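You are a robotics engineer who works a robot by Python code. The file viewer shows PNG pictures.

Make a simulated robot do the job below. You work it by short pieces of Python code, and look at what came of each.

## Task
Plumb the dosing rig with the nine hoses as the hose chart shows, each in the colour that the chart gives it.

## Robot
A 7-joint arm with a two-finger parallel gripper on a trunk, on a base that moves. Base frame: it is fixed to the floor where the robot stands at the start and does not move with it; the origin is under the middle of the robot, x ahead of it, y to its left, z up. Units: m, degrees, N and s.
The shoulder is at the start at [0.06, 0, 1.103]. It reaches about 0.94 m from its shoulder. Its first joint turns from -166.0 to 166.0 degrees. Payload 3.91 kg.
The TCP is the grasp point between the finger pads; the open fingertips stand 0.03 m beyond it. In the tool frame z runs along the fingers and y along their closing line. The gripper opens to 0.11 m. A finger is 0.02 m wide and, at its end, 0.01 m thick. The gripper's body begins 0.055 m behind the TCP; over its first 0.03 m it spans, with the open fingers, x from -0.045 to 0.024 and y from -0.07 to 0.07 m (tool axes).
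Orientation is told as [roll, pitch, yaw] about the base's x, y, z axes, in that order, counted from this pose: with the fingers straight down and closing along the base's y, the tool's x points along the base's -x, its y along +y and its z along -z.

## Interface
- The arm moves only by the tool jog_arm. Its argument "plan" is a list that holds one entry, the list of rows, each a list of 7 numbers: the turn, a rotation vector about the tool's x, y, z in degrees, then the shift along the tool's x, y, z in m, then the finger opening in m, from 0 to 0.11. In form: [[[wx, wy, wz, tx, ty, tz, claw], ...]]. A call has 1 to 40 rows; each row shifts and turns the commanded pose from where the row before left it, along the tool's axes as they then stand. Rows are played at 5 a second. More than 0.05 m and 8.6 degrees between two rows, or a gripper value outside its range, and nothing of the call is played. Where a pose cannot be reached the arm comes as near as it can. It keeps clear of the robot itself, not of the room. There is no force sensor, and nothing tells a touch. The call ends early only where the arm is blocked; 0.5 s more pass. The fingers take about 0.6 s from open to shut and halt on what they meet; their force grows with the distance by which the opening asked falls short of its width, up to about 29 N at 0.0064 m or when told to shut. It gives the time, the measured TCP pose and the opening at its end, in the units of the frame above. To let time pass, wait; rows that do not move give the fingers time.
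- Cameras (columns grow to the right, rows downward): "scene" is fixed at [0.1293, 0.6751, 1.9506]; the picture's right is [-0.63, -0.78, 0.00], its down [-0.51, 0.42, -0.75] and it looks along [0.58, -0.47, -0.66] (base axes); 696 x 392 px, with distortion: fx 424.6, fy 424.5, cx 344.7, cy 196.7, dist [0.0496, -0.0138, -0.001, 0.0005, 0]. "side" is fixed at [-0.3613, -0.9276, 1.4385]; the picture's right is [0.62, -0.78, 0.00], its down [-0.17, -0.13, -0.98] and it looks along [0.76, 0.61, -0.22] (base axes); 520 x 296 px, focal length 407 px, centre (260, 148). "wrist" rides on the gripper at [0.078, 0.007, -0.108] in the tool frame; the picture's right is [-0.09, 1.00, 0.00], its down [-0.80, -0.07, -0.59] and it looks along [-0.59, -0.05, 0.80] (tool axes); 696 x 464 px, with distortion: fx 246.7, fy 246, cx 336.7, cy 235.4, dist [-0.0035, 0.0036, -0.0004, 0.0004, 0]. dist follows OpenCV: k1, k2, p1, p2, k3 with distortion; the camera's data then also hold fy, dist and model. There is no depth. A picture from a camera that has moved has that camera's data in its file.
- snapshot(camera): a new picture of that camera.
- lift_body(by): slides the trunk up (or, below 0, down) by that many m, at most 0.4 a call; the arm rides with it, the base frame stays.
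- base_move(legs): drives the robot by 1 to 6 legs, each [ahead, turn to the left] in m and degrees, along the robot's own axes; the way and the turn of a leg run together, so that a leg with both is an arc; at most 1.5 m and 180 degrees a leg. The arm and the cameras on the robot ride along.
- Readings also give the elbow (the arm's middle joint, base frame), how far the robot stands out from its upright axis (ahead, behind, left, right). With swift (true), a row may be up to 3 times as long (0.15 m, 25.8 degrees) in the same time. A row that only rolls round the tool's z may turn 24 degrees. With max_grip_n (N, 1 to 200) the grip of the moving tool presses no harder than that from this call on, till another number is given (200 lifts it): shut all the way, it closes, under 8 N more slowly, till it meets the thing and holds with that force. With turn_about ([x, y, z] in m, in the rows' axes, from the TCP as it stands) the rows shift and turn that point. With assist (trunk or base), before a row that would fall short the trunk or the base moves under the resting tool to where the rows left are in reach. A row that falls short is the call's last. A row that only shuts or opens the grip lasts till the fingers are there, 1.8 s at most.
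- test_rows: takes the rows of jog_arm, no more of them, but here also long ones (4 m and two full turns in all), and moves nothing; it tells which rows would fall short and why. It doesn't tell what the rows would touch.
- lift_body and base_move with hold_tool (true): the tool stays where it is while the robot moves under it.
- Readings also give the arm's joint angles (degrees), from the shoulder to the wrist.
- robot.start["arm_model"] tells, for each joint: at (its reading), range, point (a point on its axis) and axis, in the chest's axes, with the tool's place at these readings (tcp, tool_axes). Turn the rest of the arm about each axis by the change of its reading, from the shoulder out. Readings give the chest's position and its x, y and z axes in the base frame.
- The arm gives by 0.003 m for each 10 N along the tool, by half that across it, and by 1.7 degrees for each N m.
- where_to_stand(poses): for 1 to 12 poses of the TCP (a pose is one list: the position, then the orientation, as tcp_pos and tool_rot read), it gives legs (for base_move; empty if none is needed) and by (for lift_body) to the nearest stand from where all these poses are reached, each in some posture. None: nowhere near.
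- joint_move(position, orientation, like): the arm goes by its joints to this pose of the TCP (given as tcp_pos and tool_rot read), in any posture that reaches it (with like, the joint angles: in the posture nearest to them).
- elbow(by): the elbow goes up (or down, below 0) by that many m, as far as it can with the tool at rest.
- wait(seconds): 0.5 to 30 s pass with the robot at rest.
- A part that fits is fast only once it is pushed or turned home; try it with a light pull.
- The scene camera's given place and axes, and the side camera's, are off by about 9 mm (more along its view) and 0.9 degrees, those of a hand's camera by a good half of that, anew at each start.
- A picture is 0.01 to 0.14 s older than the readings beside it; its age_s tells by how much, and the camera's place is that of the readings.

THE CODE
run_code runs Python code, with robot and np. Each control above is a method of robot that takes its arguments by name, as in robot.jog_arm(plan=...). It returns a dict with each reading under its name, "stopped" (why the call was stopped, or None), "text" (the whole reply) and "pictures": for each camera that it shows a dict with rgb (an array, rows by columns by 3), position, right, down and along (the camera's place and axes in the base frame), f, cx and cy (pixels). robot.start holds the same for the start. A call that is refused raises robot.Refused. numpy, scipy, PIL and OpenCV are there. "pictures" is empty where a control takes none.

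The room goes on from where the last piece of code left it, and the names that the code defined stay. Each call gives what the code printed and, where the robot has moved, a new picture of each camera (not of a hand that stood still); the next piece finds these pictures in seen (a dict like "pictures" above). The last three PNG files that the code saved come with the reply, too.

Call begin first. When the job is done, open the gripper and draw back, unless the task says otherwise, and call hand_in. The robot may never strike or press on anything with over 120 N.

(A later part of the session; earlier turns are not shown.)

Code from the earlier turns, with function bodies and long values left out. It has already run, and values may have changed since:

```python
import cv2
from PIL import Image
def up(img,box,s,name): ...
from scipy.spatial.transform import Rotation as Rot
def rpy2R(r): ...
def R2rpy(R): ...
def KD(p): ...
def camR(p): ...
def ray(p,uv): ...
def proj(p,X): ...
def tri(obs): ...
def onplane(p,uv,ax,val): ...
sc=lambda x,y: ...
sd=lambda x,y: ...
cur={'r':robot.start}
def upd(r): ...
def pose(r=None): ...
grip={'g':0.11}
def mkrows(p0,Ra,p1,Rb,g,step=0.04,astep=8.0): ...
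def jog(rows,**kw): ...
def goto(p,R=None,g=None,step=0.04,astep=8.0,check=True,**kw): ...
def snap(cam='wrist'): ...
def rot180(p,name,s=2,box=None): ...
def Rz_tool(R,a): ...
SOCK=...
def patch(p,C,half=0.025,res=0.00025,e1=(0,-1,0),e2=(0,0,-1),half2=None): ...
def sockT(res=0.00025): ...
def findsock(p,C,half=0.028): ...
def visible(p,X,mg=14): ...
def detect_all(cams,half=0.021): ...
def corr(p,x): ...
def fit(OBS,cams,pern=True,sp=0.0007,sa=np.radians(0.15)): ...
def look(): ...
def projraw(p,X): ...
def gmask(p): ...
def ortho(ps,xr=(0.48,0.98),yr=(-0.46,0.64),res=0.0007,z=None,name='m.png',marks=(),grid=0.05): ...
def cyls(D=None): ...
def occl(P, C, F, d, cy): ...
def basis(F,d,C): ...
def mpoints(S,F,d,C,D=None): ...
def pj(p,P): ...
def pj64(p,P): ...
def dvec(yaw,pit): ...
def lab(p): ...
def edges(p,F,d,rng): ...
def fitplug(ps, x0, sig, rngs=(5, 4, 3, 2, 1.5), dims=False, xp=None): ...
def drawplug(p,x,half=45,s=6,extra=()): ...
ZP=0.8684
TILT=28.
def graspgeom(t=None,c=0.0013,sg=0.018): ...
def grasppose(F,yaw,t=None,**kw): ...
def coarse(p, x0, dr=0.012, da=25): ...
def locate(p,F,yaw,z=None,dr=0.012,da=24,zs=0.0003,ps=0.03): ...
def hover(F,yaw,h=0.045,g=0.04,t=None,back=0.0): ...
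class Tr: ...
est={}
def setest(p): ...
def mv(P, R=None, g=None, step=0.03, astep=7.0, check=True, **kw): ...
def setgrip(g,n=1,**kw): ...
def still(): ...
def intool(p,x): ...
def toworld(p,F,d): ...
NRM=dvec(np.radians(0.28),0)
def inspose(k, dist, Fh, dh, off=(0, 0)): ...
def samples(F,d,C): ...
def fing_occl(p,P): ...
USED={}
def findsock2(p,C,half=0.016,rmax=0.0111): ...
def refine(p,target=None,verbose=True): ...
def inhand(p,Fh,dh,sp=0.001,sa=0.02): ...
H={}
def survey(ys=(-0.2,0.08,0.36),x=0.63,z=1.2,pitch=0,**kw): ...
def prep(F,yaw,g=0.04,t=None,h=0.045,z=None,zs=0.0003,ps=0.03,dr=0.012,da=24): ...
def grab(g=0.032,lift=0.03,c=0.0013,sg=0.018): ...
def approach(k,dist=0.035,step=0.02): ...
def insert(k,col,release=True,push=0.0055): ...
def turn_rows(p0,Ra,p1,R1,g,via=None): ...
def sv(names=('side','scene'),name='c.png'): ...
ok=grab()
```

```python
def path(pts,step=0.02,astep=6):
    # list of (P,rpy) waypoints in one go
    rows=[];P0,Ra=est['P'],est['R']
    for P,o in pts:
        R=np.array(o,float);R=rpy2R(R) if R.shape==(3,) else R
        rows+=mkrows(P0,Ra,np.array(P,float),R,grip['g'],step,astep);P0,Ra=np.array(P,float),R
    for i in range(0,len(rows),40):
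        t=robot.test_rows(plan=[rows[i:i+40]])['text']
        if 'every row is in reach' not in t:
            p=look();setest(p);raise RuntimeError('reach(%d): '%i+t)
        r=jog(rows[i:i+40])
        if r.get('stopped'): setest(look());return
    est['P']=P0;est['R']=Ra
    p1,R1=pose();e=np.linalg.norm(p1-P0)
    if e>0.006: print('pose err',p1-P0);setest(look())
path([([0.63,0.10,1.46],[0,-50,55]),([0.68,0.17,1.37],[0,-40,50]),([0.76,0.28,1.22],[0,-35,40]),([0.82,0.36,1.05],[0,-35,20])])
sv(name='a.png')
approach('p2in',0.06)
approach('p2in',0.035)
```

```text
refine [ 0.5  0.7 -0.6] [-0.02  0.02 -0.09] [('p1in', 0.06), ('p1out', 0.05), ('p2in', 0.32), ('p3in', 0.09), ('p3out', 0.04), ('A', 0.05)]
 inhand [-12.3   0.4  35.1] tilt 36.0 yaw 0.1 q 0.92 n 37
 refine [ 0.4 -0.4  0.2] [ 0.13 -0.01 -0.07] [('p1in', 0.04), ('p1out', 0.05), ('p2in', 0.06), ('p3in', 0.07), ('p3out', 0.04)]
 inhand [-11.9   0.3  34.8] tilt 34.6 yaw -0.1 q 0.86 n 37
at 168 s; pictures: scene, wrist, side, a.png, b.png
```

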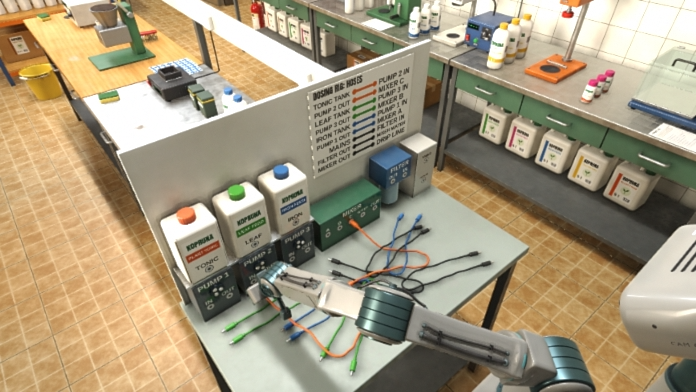

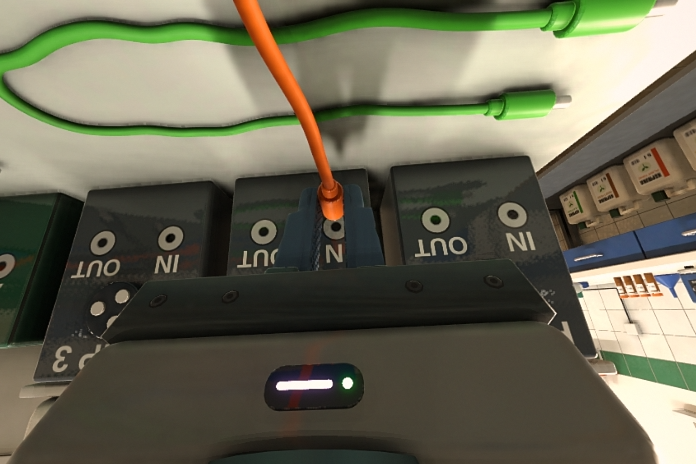

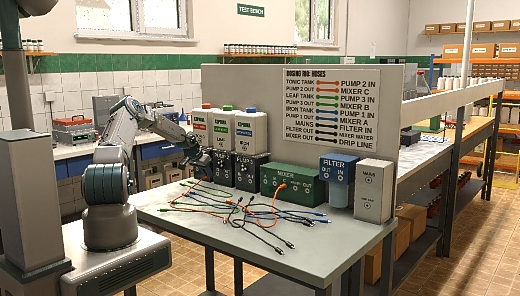

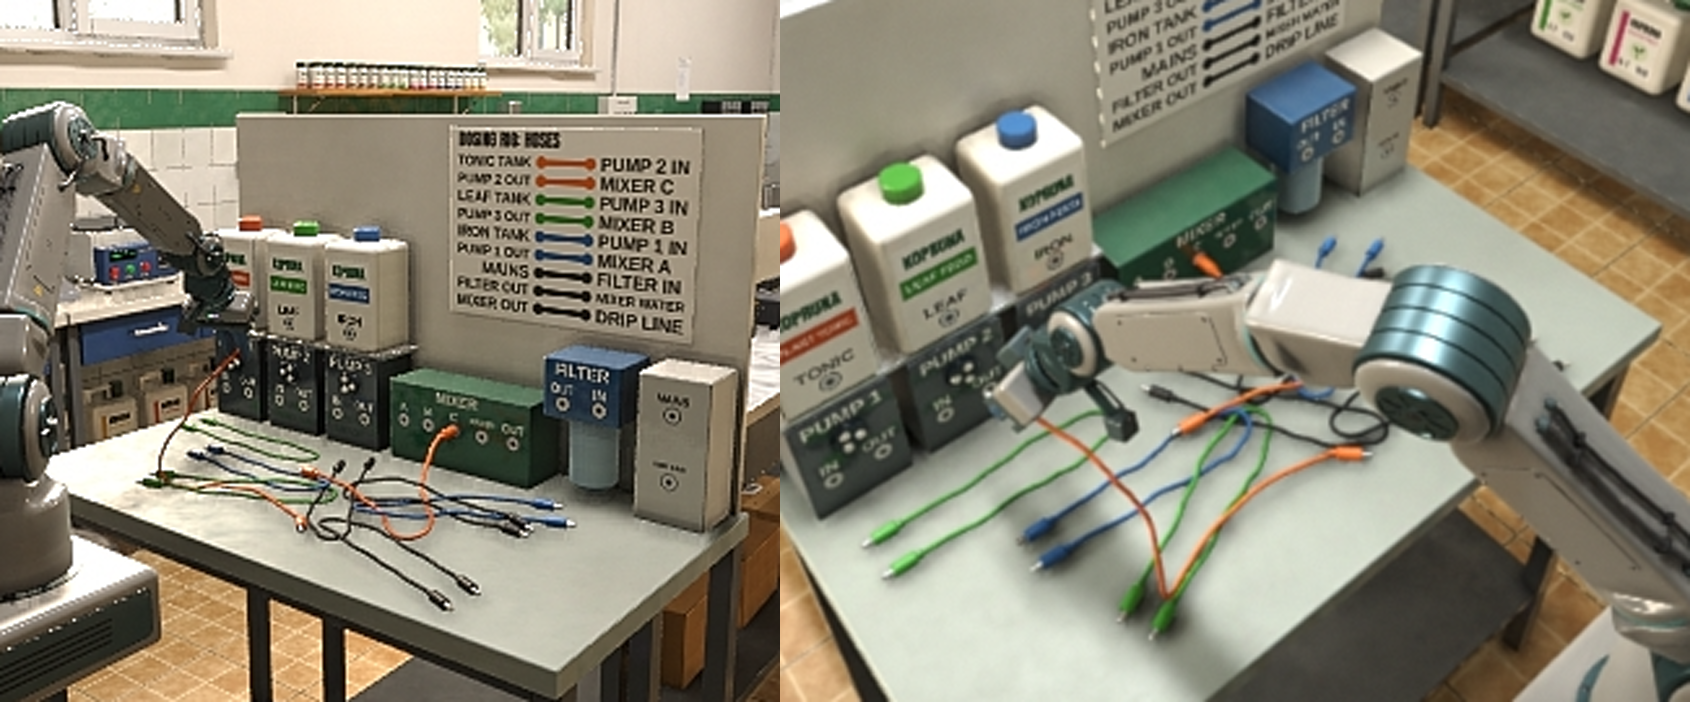

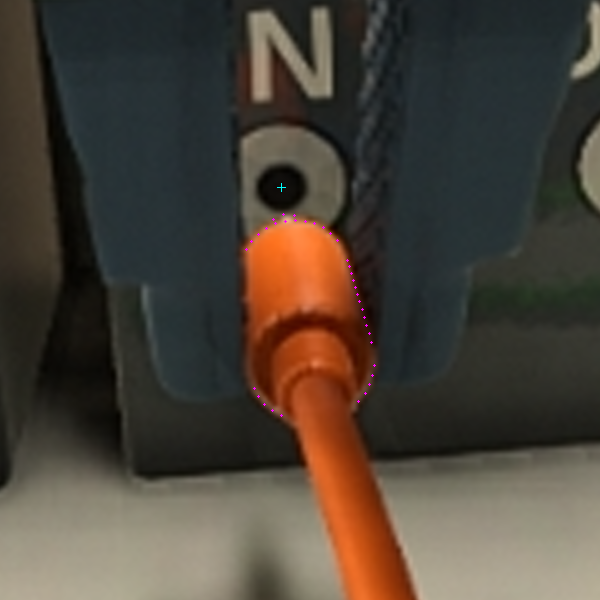

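```python
if insert('p2in','orange'): SV=survey()
```

```text
refine [ 0.5 -1.3 -0.3] [ 0.    0.   -0.01] [('p1in', 0.02), ('p1out', 0.02), ('p3in', 0.06), ('p3out', 0.04)]
 inhand [-11.9   0.4  34.5] tilt 34.4 yaw 0.0 q 0.89 n 37
  cmd 6.0 face [-8.3 -0.1  0.8] [ 0.3 -0.2] q 0.92 [ 0.2  0.  -0.2]
  cmd -5.5 face [ 0.1 -0.1  0.7] [ 0.3 -0.8] q 0.89 [ 0.2  0.  -0.3]
  cmd 2.2 face [ 0.  -0.1  0.6] [0.3 0.3] q 0.92 [ 0.2 -0.  -0.3]
  released: face [ 0.3 -0.1  0.1] [ 0.5 -0.1] q 0.89
insert p2in True
at 188 s; pictures: scene, wrist, side, c.png, m.png
```

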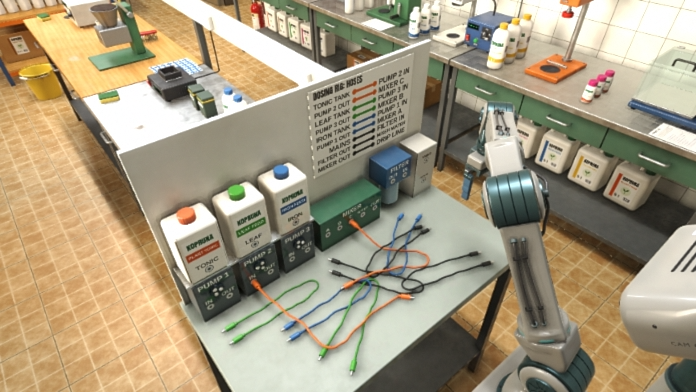

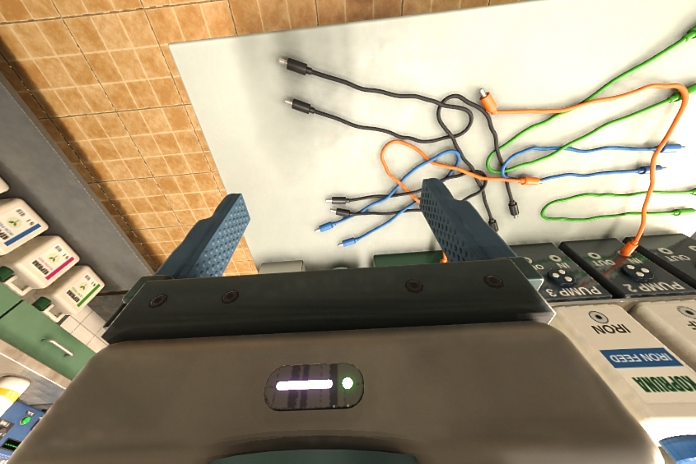

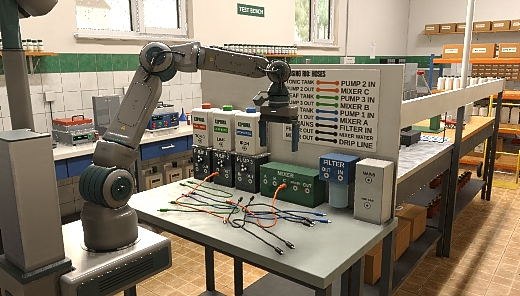

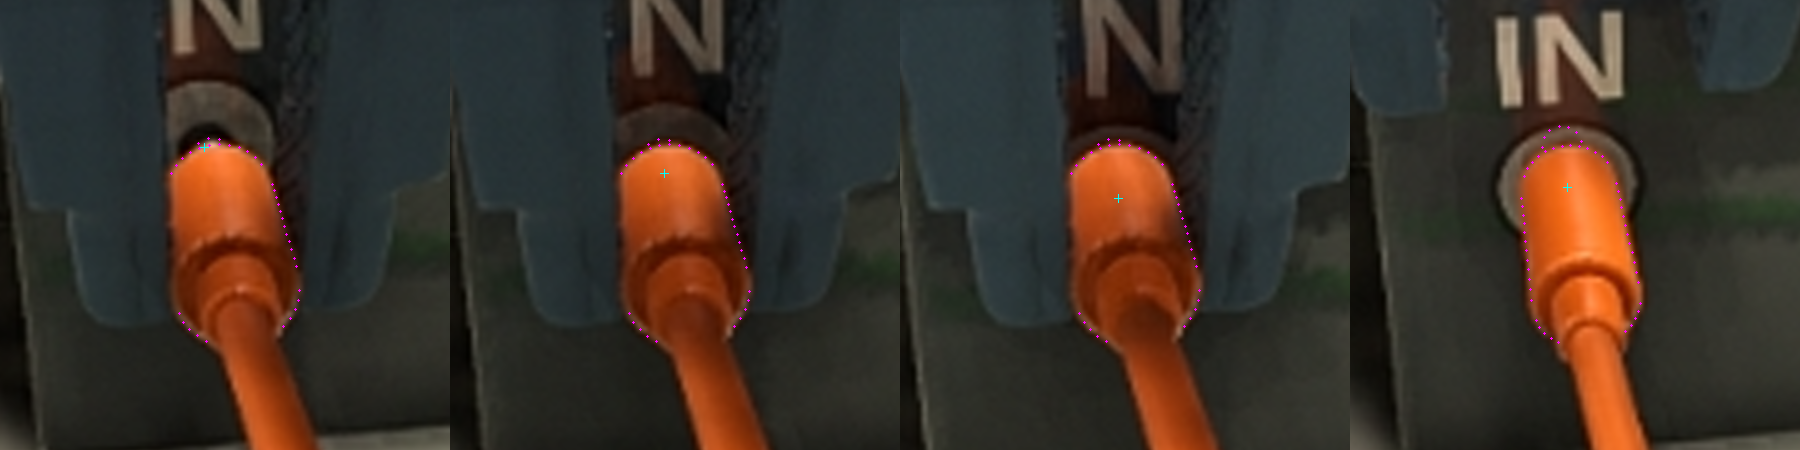

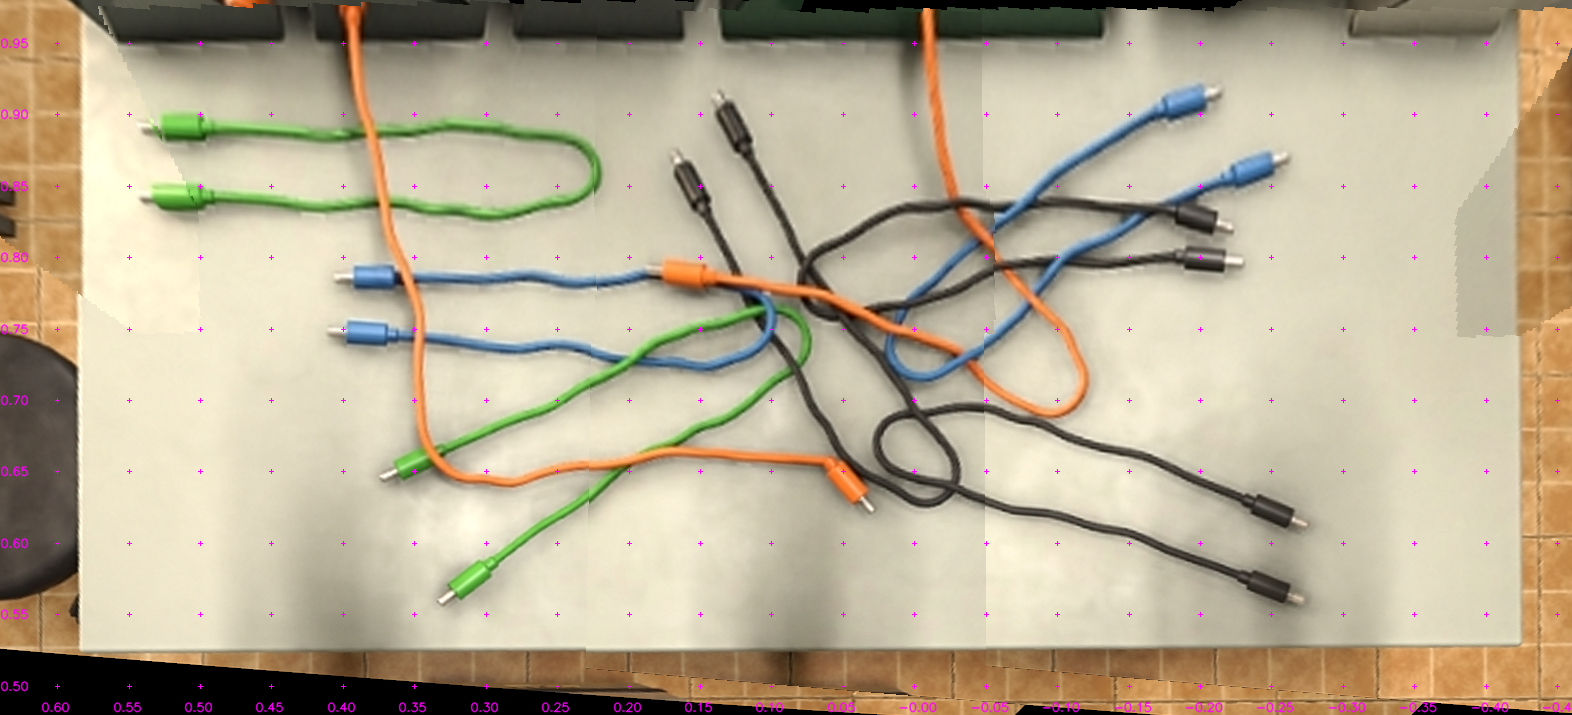

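```python
def prep2(F,yaw,z=None,g=0.04,t=None,h=0.05,side=0.07,dr=0.014,da=24,pit=0):
    z=z or ZP
    p0,Ra=pose();P,R=grasppose([F[0],F[1],z],yaw,t)
    Y=np.cross([0,0,1.],dvec(np.radians(yaw),0))
    P1=P+[0,0,h+0.03]+side*Y+0.02*dvec(np.radians(yaw),0)
    if np.linalg.norm(p0[:2]-P1[:2])>0.08 or Rot.from_matrix(Ra.T@R).magnitude()>0.5:
        if p0[2]<0.995: goto([p0[0],p0[1],1.0],Ra)
        goto([P1[0],P1[1],max(1.02,P1[2])],R,g=g)
    goto(P1,R,g=g);pa=still();setest(pa)
    mv(P+[0,0,h],R);pb=still();setest(pb)
    best=None
    for zz in (z-0.006,z,z+0.006,z+0.012):
        if zz<ZP-0.001: continue
        x0=np.array([F[0],F[1],zz,np.radians(yaw),np.radians(pit)])
        x1=coarse(pb,x0,dr,da)
        x1,q,n=fitplug([pb],x1,[.01,.01,.001,.3,.15],rngs=(3,2))
        x2,q,n=fitplug([pa,pb],x1,[.01,.01,.01,.3,.2],rngs=(5,4,3,2,1.5))
        if best is None or q>best[1]: best=(x2,q,n)
    xx,q,n=best
    print('plug',xx[:3],np.degrees(xx[3:]),'q %.2f n %d'%(q,n),cur['r']['joint angles'])
    H.update(p=pb,x=xx,t=TILT if t is None else t)
    Image.fromarray(np.hstack([drawplug(pa,xx,80,4),drawplug(pb,xx,80,4)])).save('a.png');return q
prep2([0.789,0.172],88,z=ZP+0.006)
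```

```text
plug [0.7862 0.1773 0.8716] [80.2911 -3.0399] q 0.81 n 118 [-9.7, 46.5, -19.0, 88.8, 50.5, 59.5, -123.8]
at 195 s; pictures: scene, wrist, side, a.png
```

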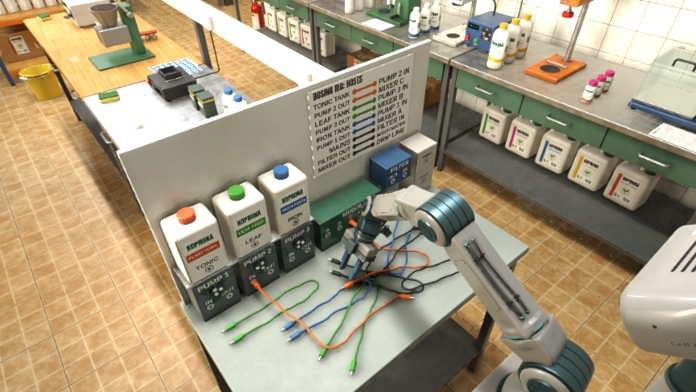

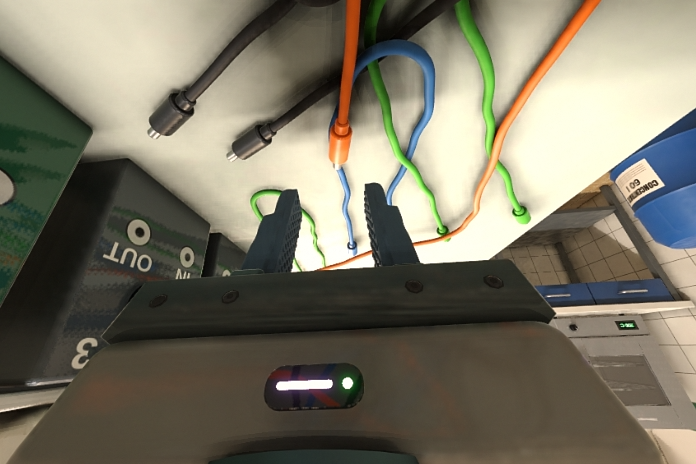

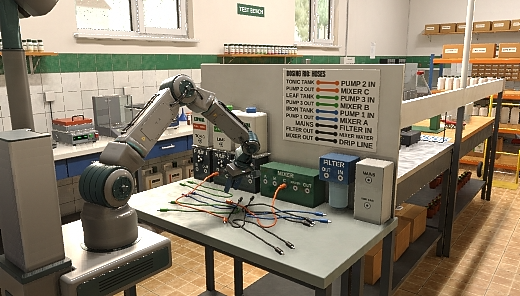

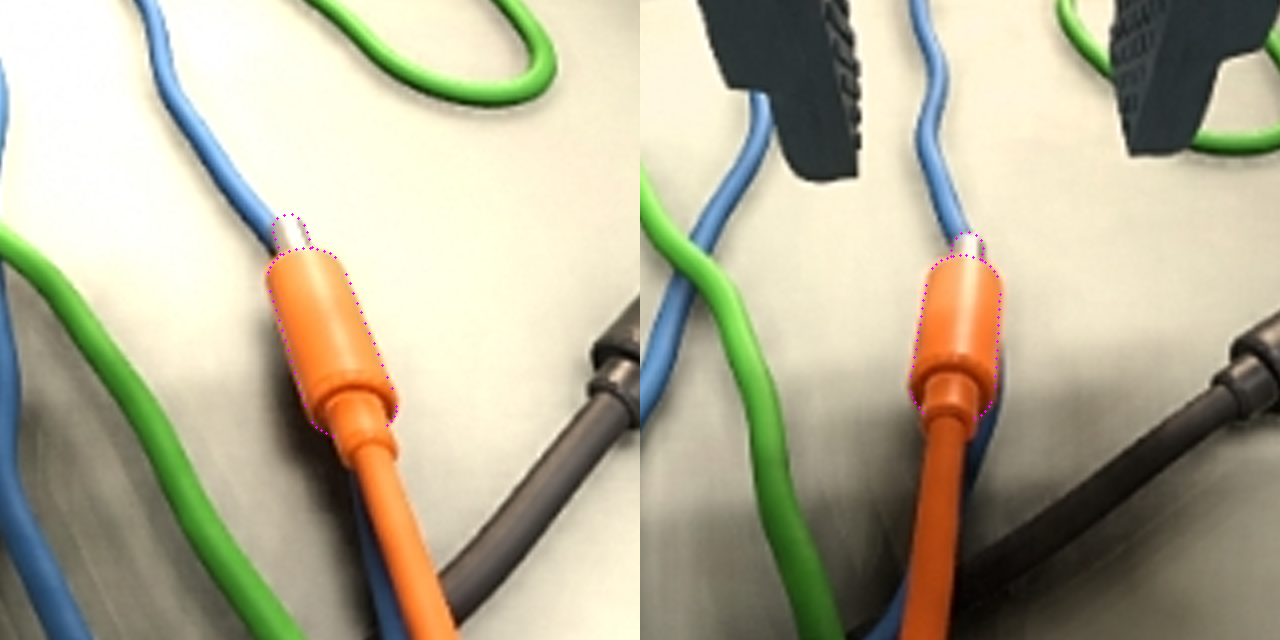

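```python
ok=grab(c=0.0016,lift=0.04);print(ok)
```

```text
before closing [-11.5   0.7  31.6] [-0.8551 -0.012   0.5183] q 0.86
 inhand [-11.4   0.2  31.1] tilt 31.5 yaw 0.1 q 0.79 n 42
 gap 0.0135 0.0135
True
at 200 s; pictures: scene, wrist, side, b.png
```

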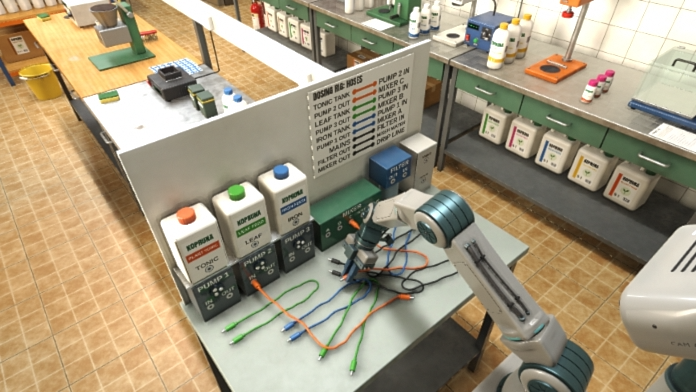

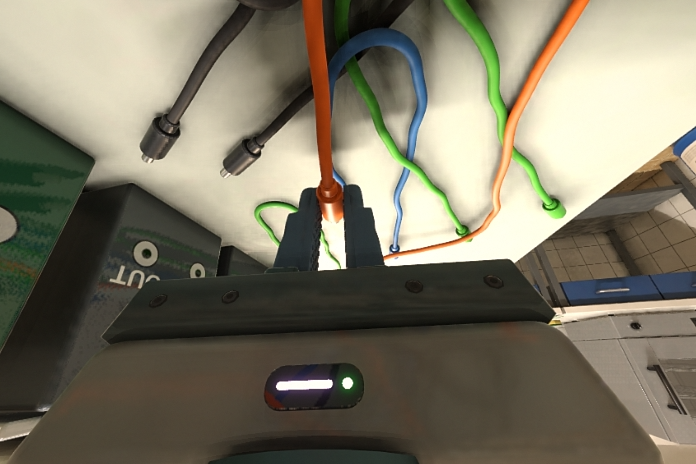

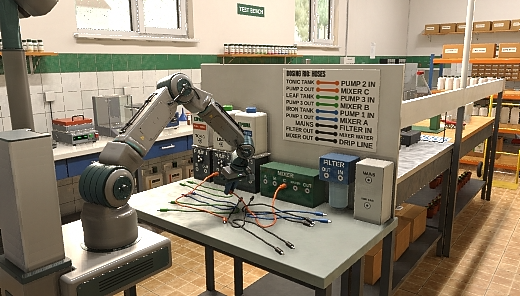

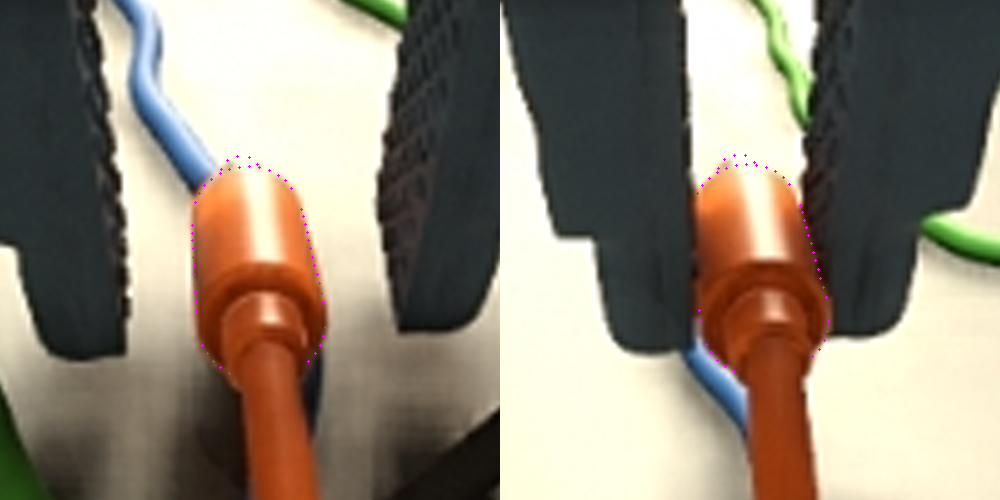

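```python
path([([0.80,0.20,1.0],[0,-30,65]),([0.83,0.30,0.98],[0,-31,25])],step=0.012)
approach('p2out',0.06,step=0.012)
p=look()
for i in range(3): F,d,x=inhand(p,H['F'],H['d'],sp=0.002,sa=0.04);H['F'],H['d']=F,d
approach('p2out',0.035,step=0.012);sv(name='a.png')
```

```text
refine [ 0.2 -0.  -0.6] [ 0.04  0.02 -0.03] [('p1in', 0.05), ('p1out', 0.11), ('p2out', 0.13), ('p3out', 0.05), ('A', 0.04), ('B', 0.06)]
 inhand [-11.1   0.3  30.7] tilt 31.7 yaw 0.4 q 0.85 n 40
 inhand [-10.3   0.5  29.5] tilt 32.5 yaw 0.3 q 0.90 n 40
 inhand [-9.8  0.5 28.8] tilt 32.9 yaw 0.3 q 0.90 n 40
 inhand [-9.6  0.6 28.5] tilt 33.1 yaw 0.3 q 0.90 n 40
 refine [-0.1 -0.3 -0.7] [ 0.06  0.02 -0.08] [('p1in', 0.0), ('p1out', 0.05), ('p2out', 0.15), ('p3in', 0.16), ('p3out', 0.05), ('A', 0.02)]
 inhand [-9.2  0.5 28.1] tilt 32.5 yaw 0.3 q 0.95 n 41
at 210 s; pictures: scene, wrist, side, b.png, a.png
```

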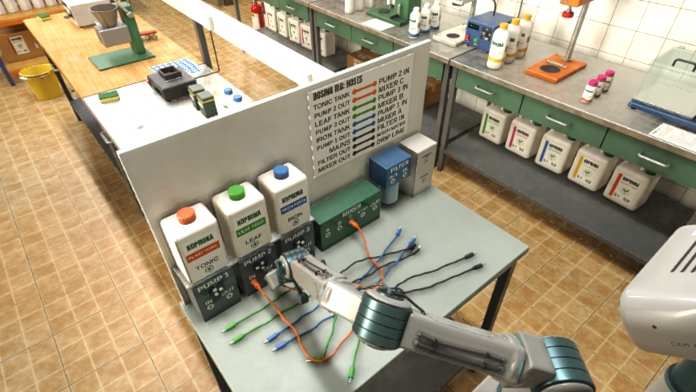

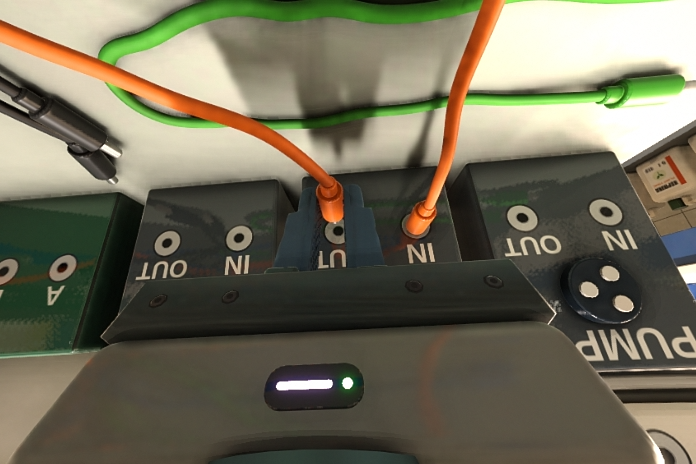

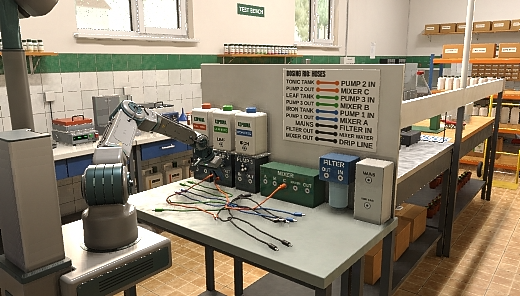

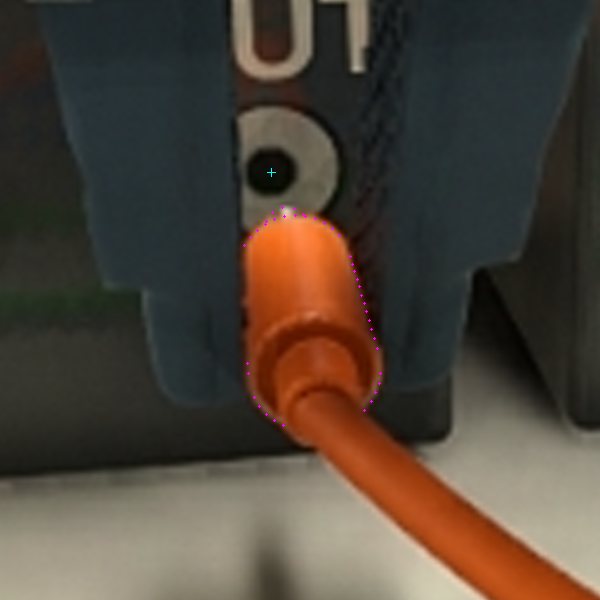

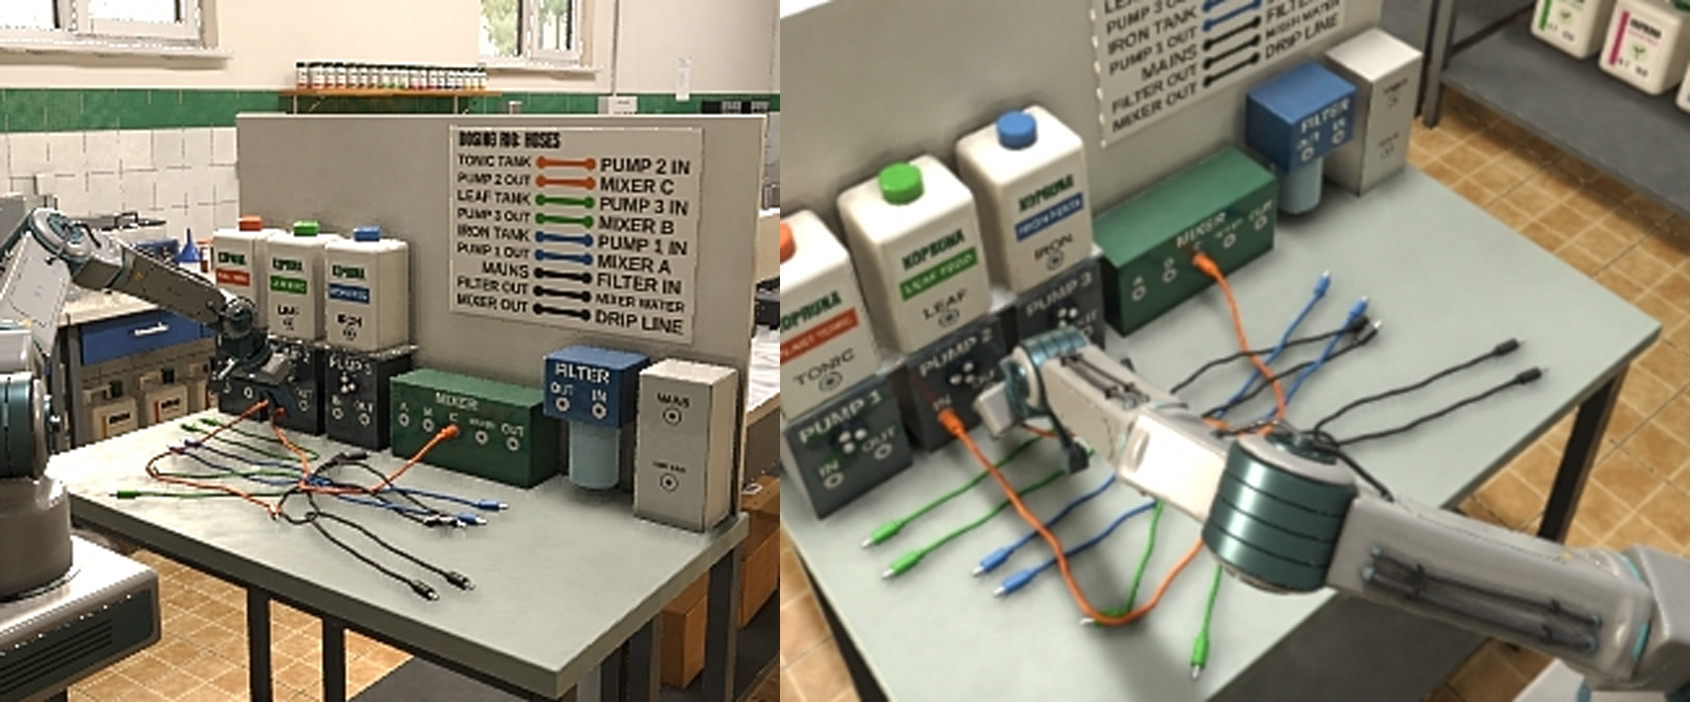

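```python
def conv(p,F,d,n=3):
    for i in range(n):
        x,q,m=fitplug([p],toworld(p,F,d),[.003,.003,.003,0.01,0.05],rngs=(3,2,1.5,1.5));F,d=intool(p,x)
    print(' conv',np.round(F*1000,1),'tilt %.1f yaw %.1f q %.2f n %d clear %.1f'%(np.degrees(np.arctan2(d[2],-d[0])),np.degrees(d[1]),q,m,1000*fclear(F,d)));return F,d,x
def fclear(F,d): return float((F-np.array([-0.01,0,0.03]))@d)
def approach(k,dist=0.035,step=0.02,far=True):
    if far:
        P,R=inspose(k,0.06,H['F'],H['d']);mv(P,R,step=step)
        p=still();q=refine(p,k,verbose=False);setest(q);H['F'],H['d'],x=conv(q,H['F'],H['d'])
    P,R=inspose(k,dist,H['F'],H['d']);mv(P,R,step=step)
    p=still();q=refine(p,k);setest(q);F,d,x=conv(q,H['F'],H['d']);H['F1']=(F+H['F'])/2;H['d1']=(d+H['d'])/np.linalg.norm(d+H['d'])
    Image.fromarray(drawplug(q,x,60,5,[SOCK[k]])).save('b.png')
def insert(k,col,release=True,push=0.0055):
    F=H['F1'].copy();d=H['d1'].copy();d[1]*=0.5
    P,R=inspose(k,0.0175,F,d);mv(P,R,step=0.01)
    p=still();q=refine(p,k);setest(q);F2,d2,x=inhand(q,F,d,sp=0.0007);F=(F+F2)/2;ims=[drawplug(q,x,45,5,[SOCK[k]])]
    P,R=inspose(k,0.0155,F,d);mv(P,R)
    def at(dist,step=0.003):
        P,R=inspose(k,dist,F,d);mv(P,R,step=step)
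        p=still();q=refine(p,verbose=False);x,qq,n=fitplug([q],toworld(q,F,d),[.0006,.0006,.0006,.01,.02],rngs=(4,3,2,1.5))
        e=(x[:3]-SOCK[k])*1000;print('  cmd %.1f face'%(dist*1000),np.round(e,1),np.round(np.degrees(x[3:]),1),'q %.2f'%qq,np.round((intool(q,x)[0]-F)*1000,1));return e,q,x
    e,q,x=at(0.006);ims.append(drawplug(q,x,45,5,[SOCK[k]]))
    ok=False
    if e[0]>-10.3:
        cl=fclear(F,d)
        if cl<0.0015:
            e,q,x=at(max(0.0,-cl-0.001));dist=-e[0]/1000
            P,R=inspose(k,dist,F,d);mv(P,R);setgrip(0.024)
            bk=0.0045-cl;mv(est['P']-bk*NRM);setgrip(0.0);p=still();q=refine(p,verbose=False);setest(q)
            F,d,x=inhand(q,F+bk*d,d,sp=0.0007);print('  regripped, face',np.round((x[:3]-SOCK[k])*1000,1));ims.append(drawplug(q,x,45,5,[SOCK[k]]))
        e,q,x=at(-push)
        if e[0]<-1.3: e,q,x=at(-push-0.002)
        ims.append(drawplug(q,x,45,5,[SOCK[k]]))
        if e[0]>-1.3:
            e0=e[0];e,q,x=at(0.0022);ok=e[0]>e0-0.7
            P,R=inspose(k,-0.0005,F,d);mv(P,R)
    H['F']=F;H['d']=d
    if ok and release:
        setgrip(0.03);mv(est['P']+[-0.01,0,0.04],step=0.015)
        p=still();q=refine(p,verbose=False);x,qq,n=fitplug([q],np.r_[SOCK[k],0.005,0],[.002,.0005,.0002,.05,.03],rngs=(4,3,2,1.5))
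        print('  released: face',np.round((x[:3]-SOCK[k])*1000,1),np.round(np.degrees(x[3:]),1),'q %.2f'%qq);ims.append(drawplug(q,x,45,5,[SOCK[k]]))
        USED[k]=col
    Image.fromarray(np.hstack(ims)).save('c.png');print('insert',k,ok);return ok
approach('p2out',far=False)
if insert('p2out','orange'): SV=survey()
```

```text
refine [-1.5  0.2 -0.7] [ 0.03  0.01 -0.06] [('p1in', 0.03), ('p1out', 0.05), ('p2out', 0.1), ('p3in', 0.01), ('p3out', 0.09), ('A', 0.07)]
 conv [-8.   0.7 26.4] tilt 33.5 yaw 0.2 q 0.93 n 40 clear -3.6
 refine [ 0.6 -1.5 -0.1] [-0.09 -0.01 -0.04] [('p1in', 0.02), ('p1out', 0.01), ('p3in', 0.07), ('p3out', 0.05), ('A', 0.01)]
 inhand [-8.8  0.6 27.3] tilt 32.9 yaw 0.1 q 0.98 n 41
  cmd 6.0 face [-7.7  0.2  1. ] [0.4 0.4] q 0.93 [ 0.2  0.  -0.2]
  cmd 1.5 face [-5.8  0.2  1.1] [0.3 0.1] q 0.93 [ 0.2 -0.  -0.2]
 inhand [-14.5   0.6  30.6] tilt 32.0 yaw 0.2 q 0.87 n 39
  regripped, face [-5.6 -0.1  0.6]
pose err [-0.0076  0.0013  0.0011] 0.4896510857641724
  cmd -5.5 face [-1.2  0.1  1. ] [ 0.2 -0.3] q 0.88 [ 0.   0.  -0.1]
  cmd 2.2 face [-1.2  0.1  0.9] [0.1 0.7] q 0.88 [ 0.  -0.  -0.2]
  released: face [ 0.2 -0.1  0.1] [1.  0.2] q 0.83
insert p2out True
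pose err [ 0.0025 -0.0015 -0.0011] 0.09650363308468203
pose err [-0.0008  0.004  -0.0034] 0.2
at 240 s; pictures: scene, wrist, side, b.png, m.png
```

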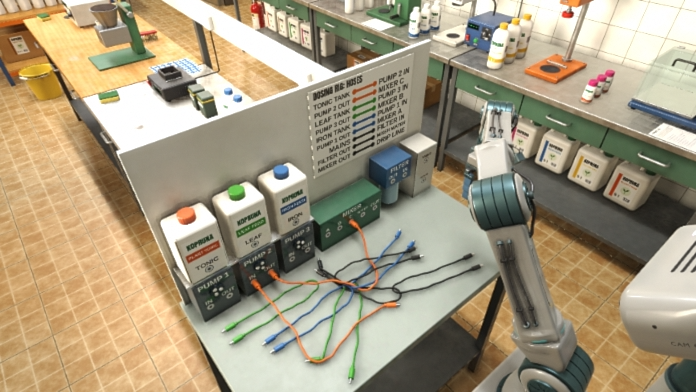

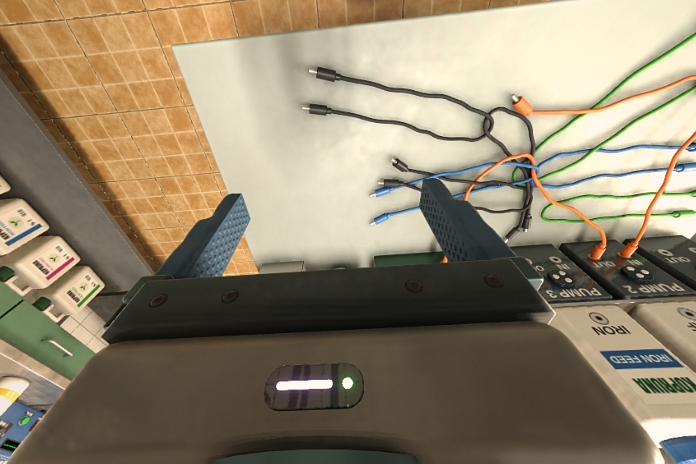

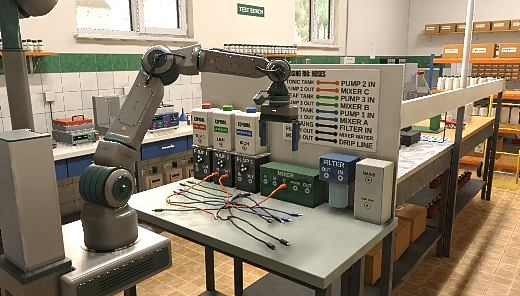

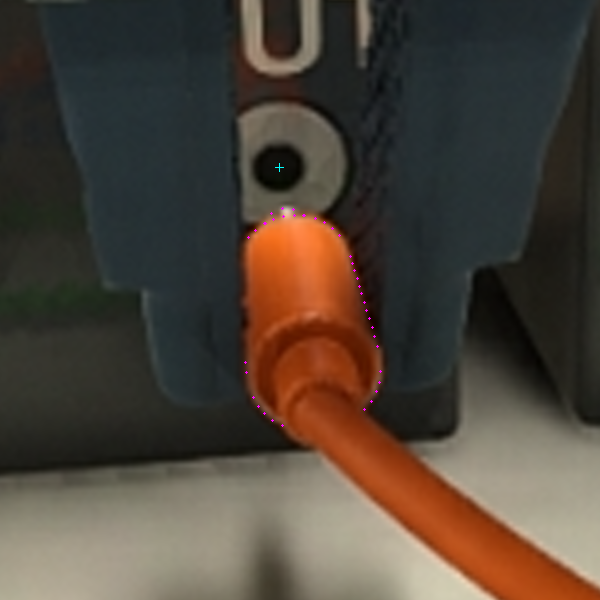

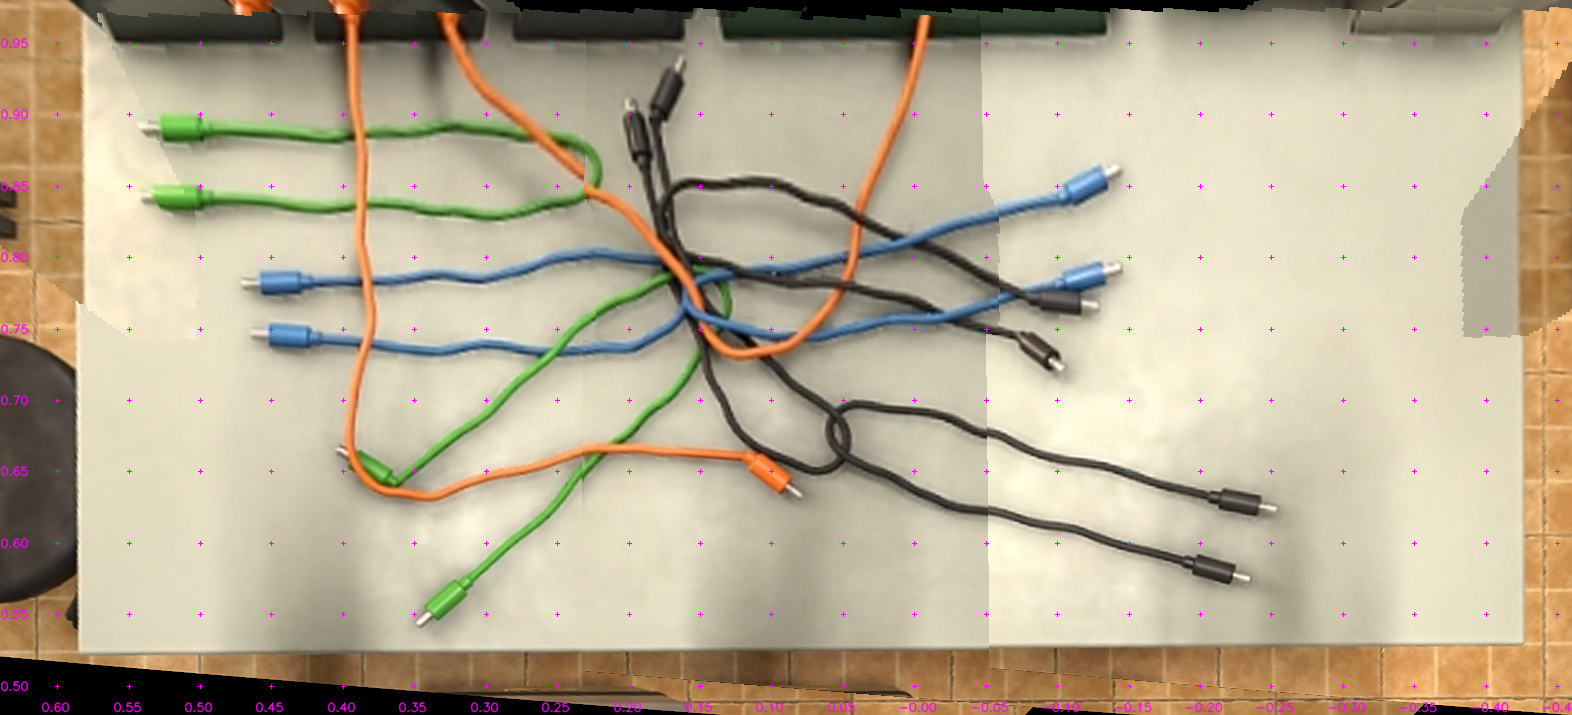

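```python
goto([0.80,0.10,1.0],[0,10,0]);a=still()
goto([0.74,0.12,0.98],[0,-15,0]);b=still()
rot180(a,'a.png',3,(100,0,600,275));rot180(b,'b.png',3,(100,0,600,275))
```

```text
at 244 s; pictures: scene, wrist, side, a.png, b.png
```

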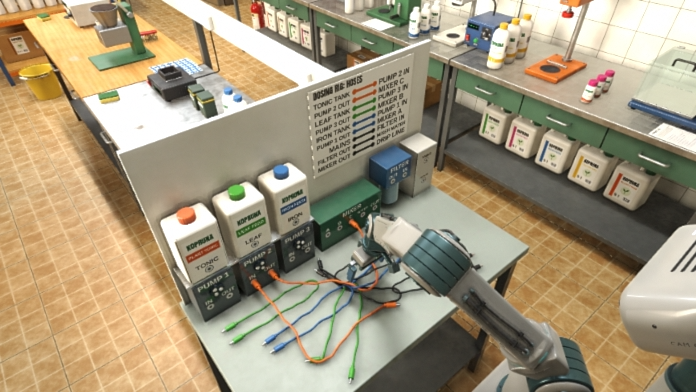

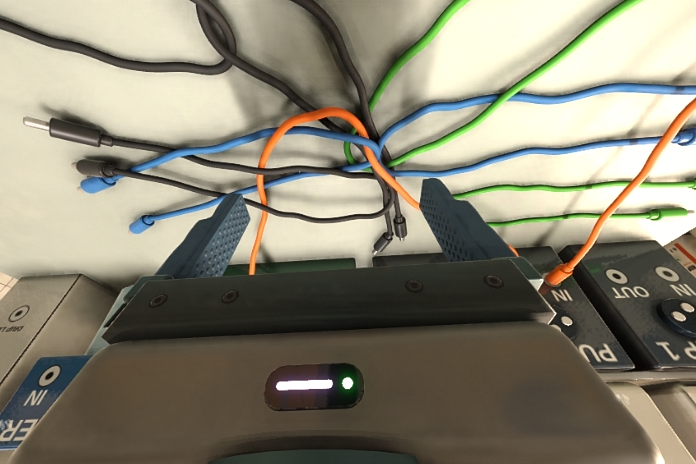

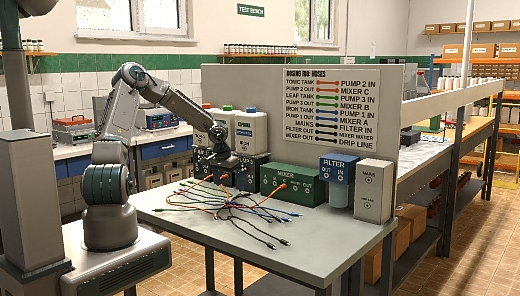

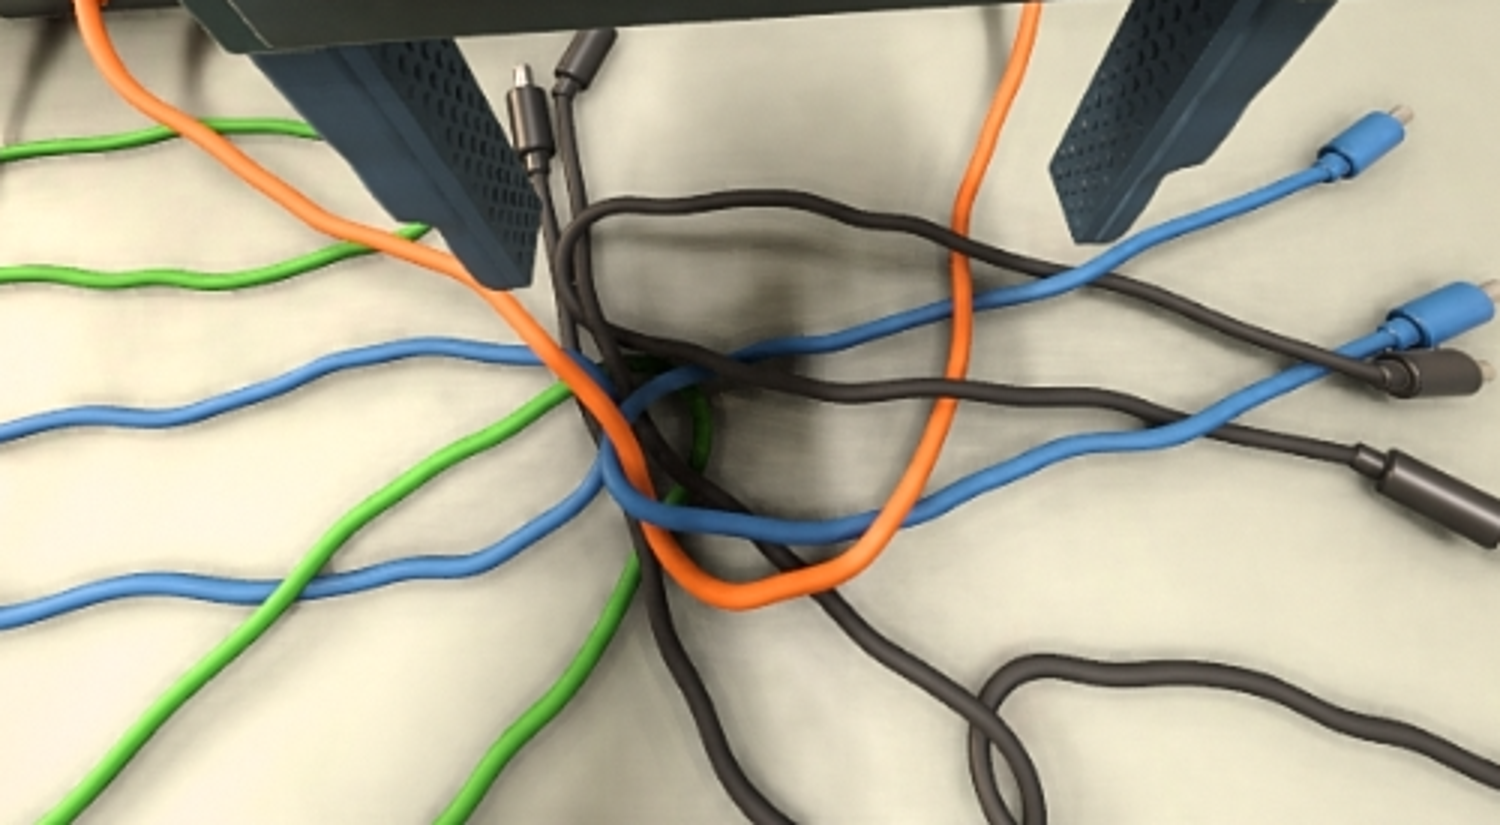

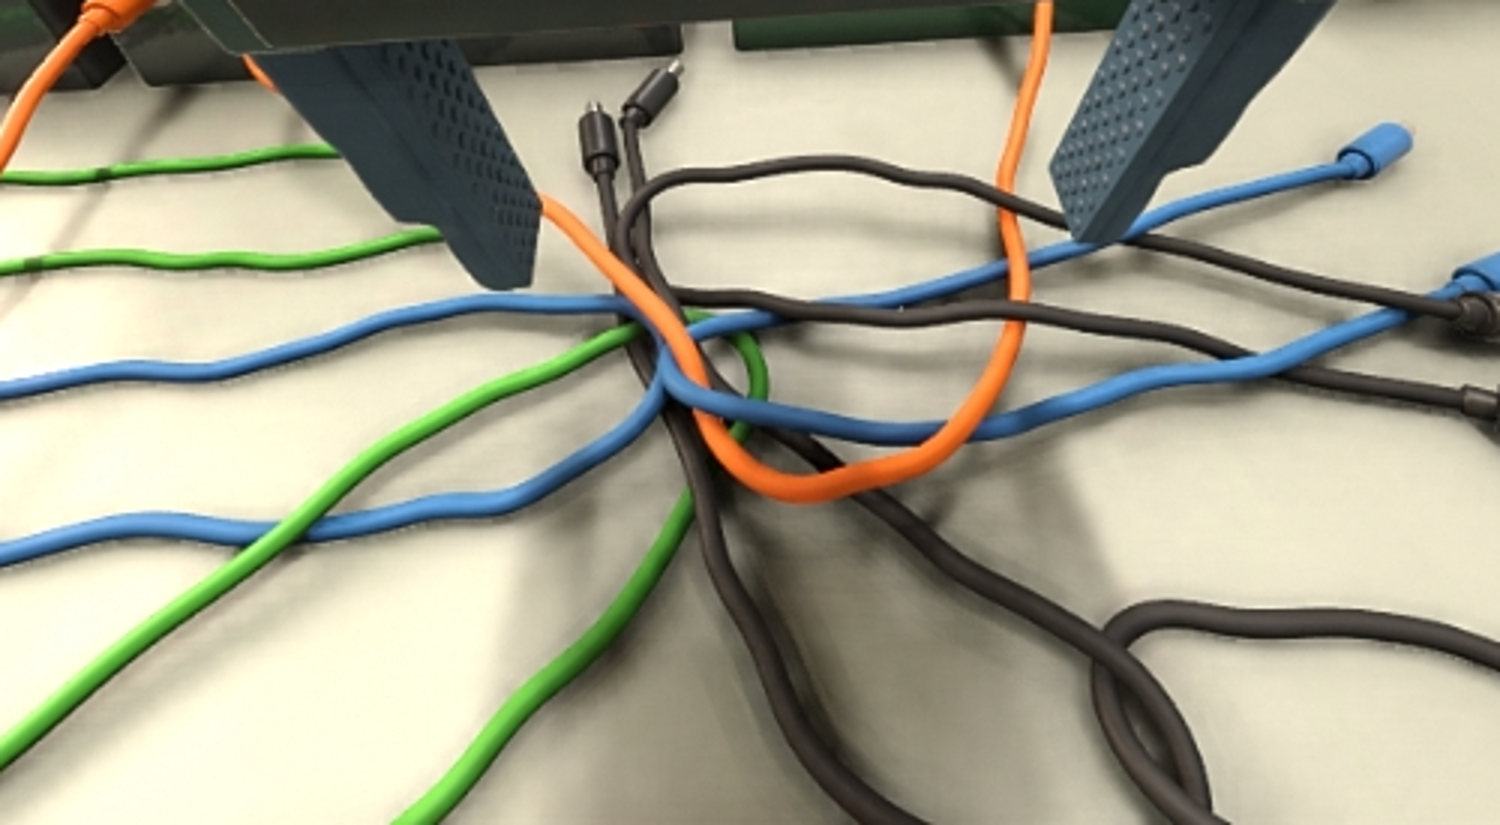

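```python
goto([0.76,0.2,1.08],[0,-15,20],g=0.04)
q=prep([0.843,0.527],90,h=0.06)
if q>0.6: print(grab())
```

```text
pose err [ 0.0008 -0.0018 -0.0024] 0.2828426406755657
pose err [0.0003 0.0027 0.0024] 0.3605550008177853
plug [0.8413 0.526  0.8684] [88.6437  0.089 ] q 0.92 n 58 [-34.5, 68.8, -22.1, 41.5, 50.8, 65.3, -81.4]
 before closing [-12.3   0.8  34.6] [-0.8876  0.0092  0.4606] q 0.78
 inhand [-12.6   0.4  34.5] tilt 27.3 yaw -0.2 q 0.82 n 41
 gap 0.0134 0.0134
True
at 254 s; pictures: scene, wrist, side, a.png, b.png
```

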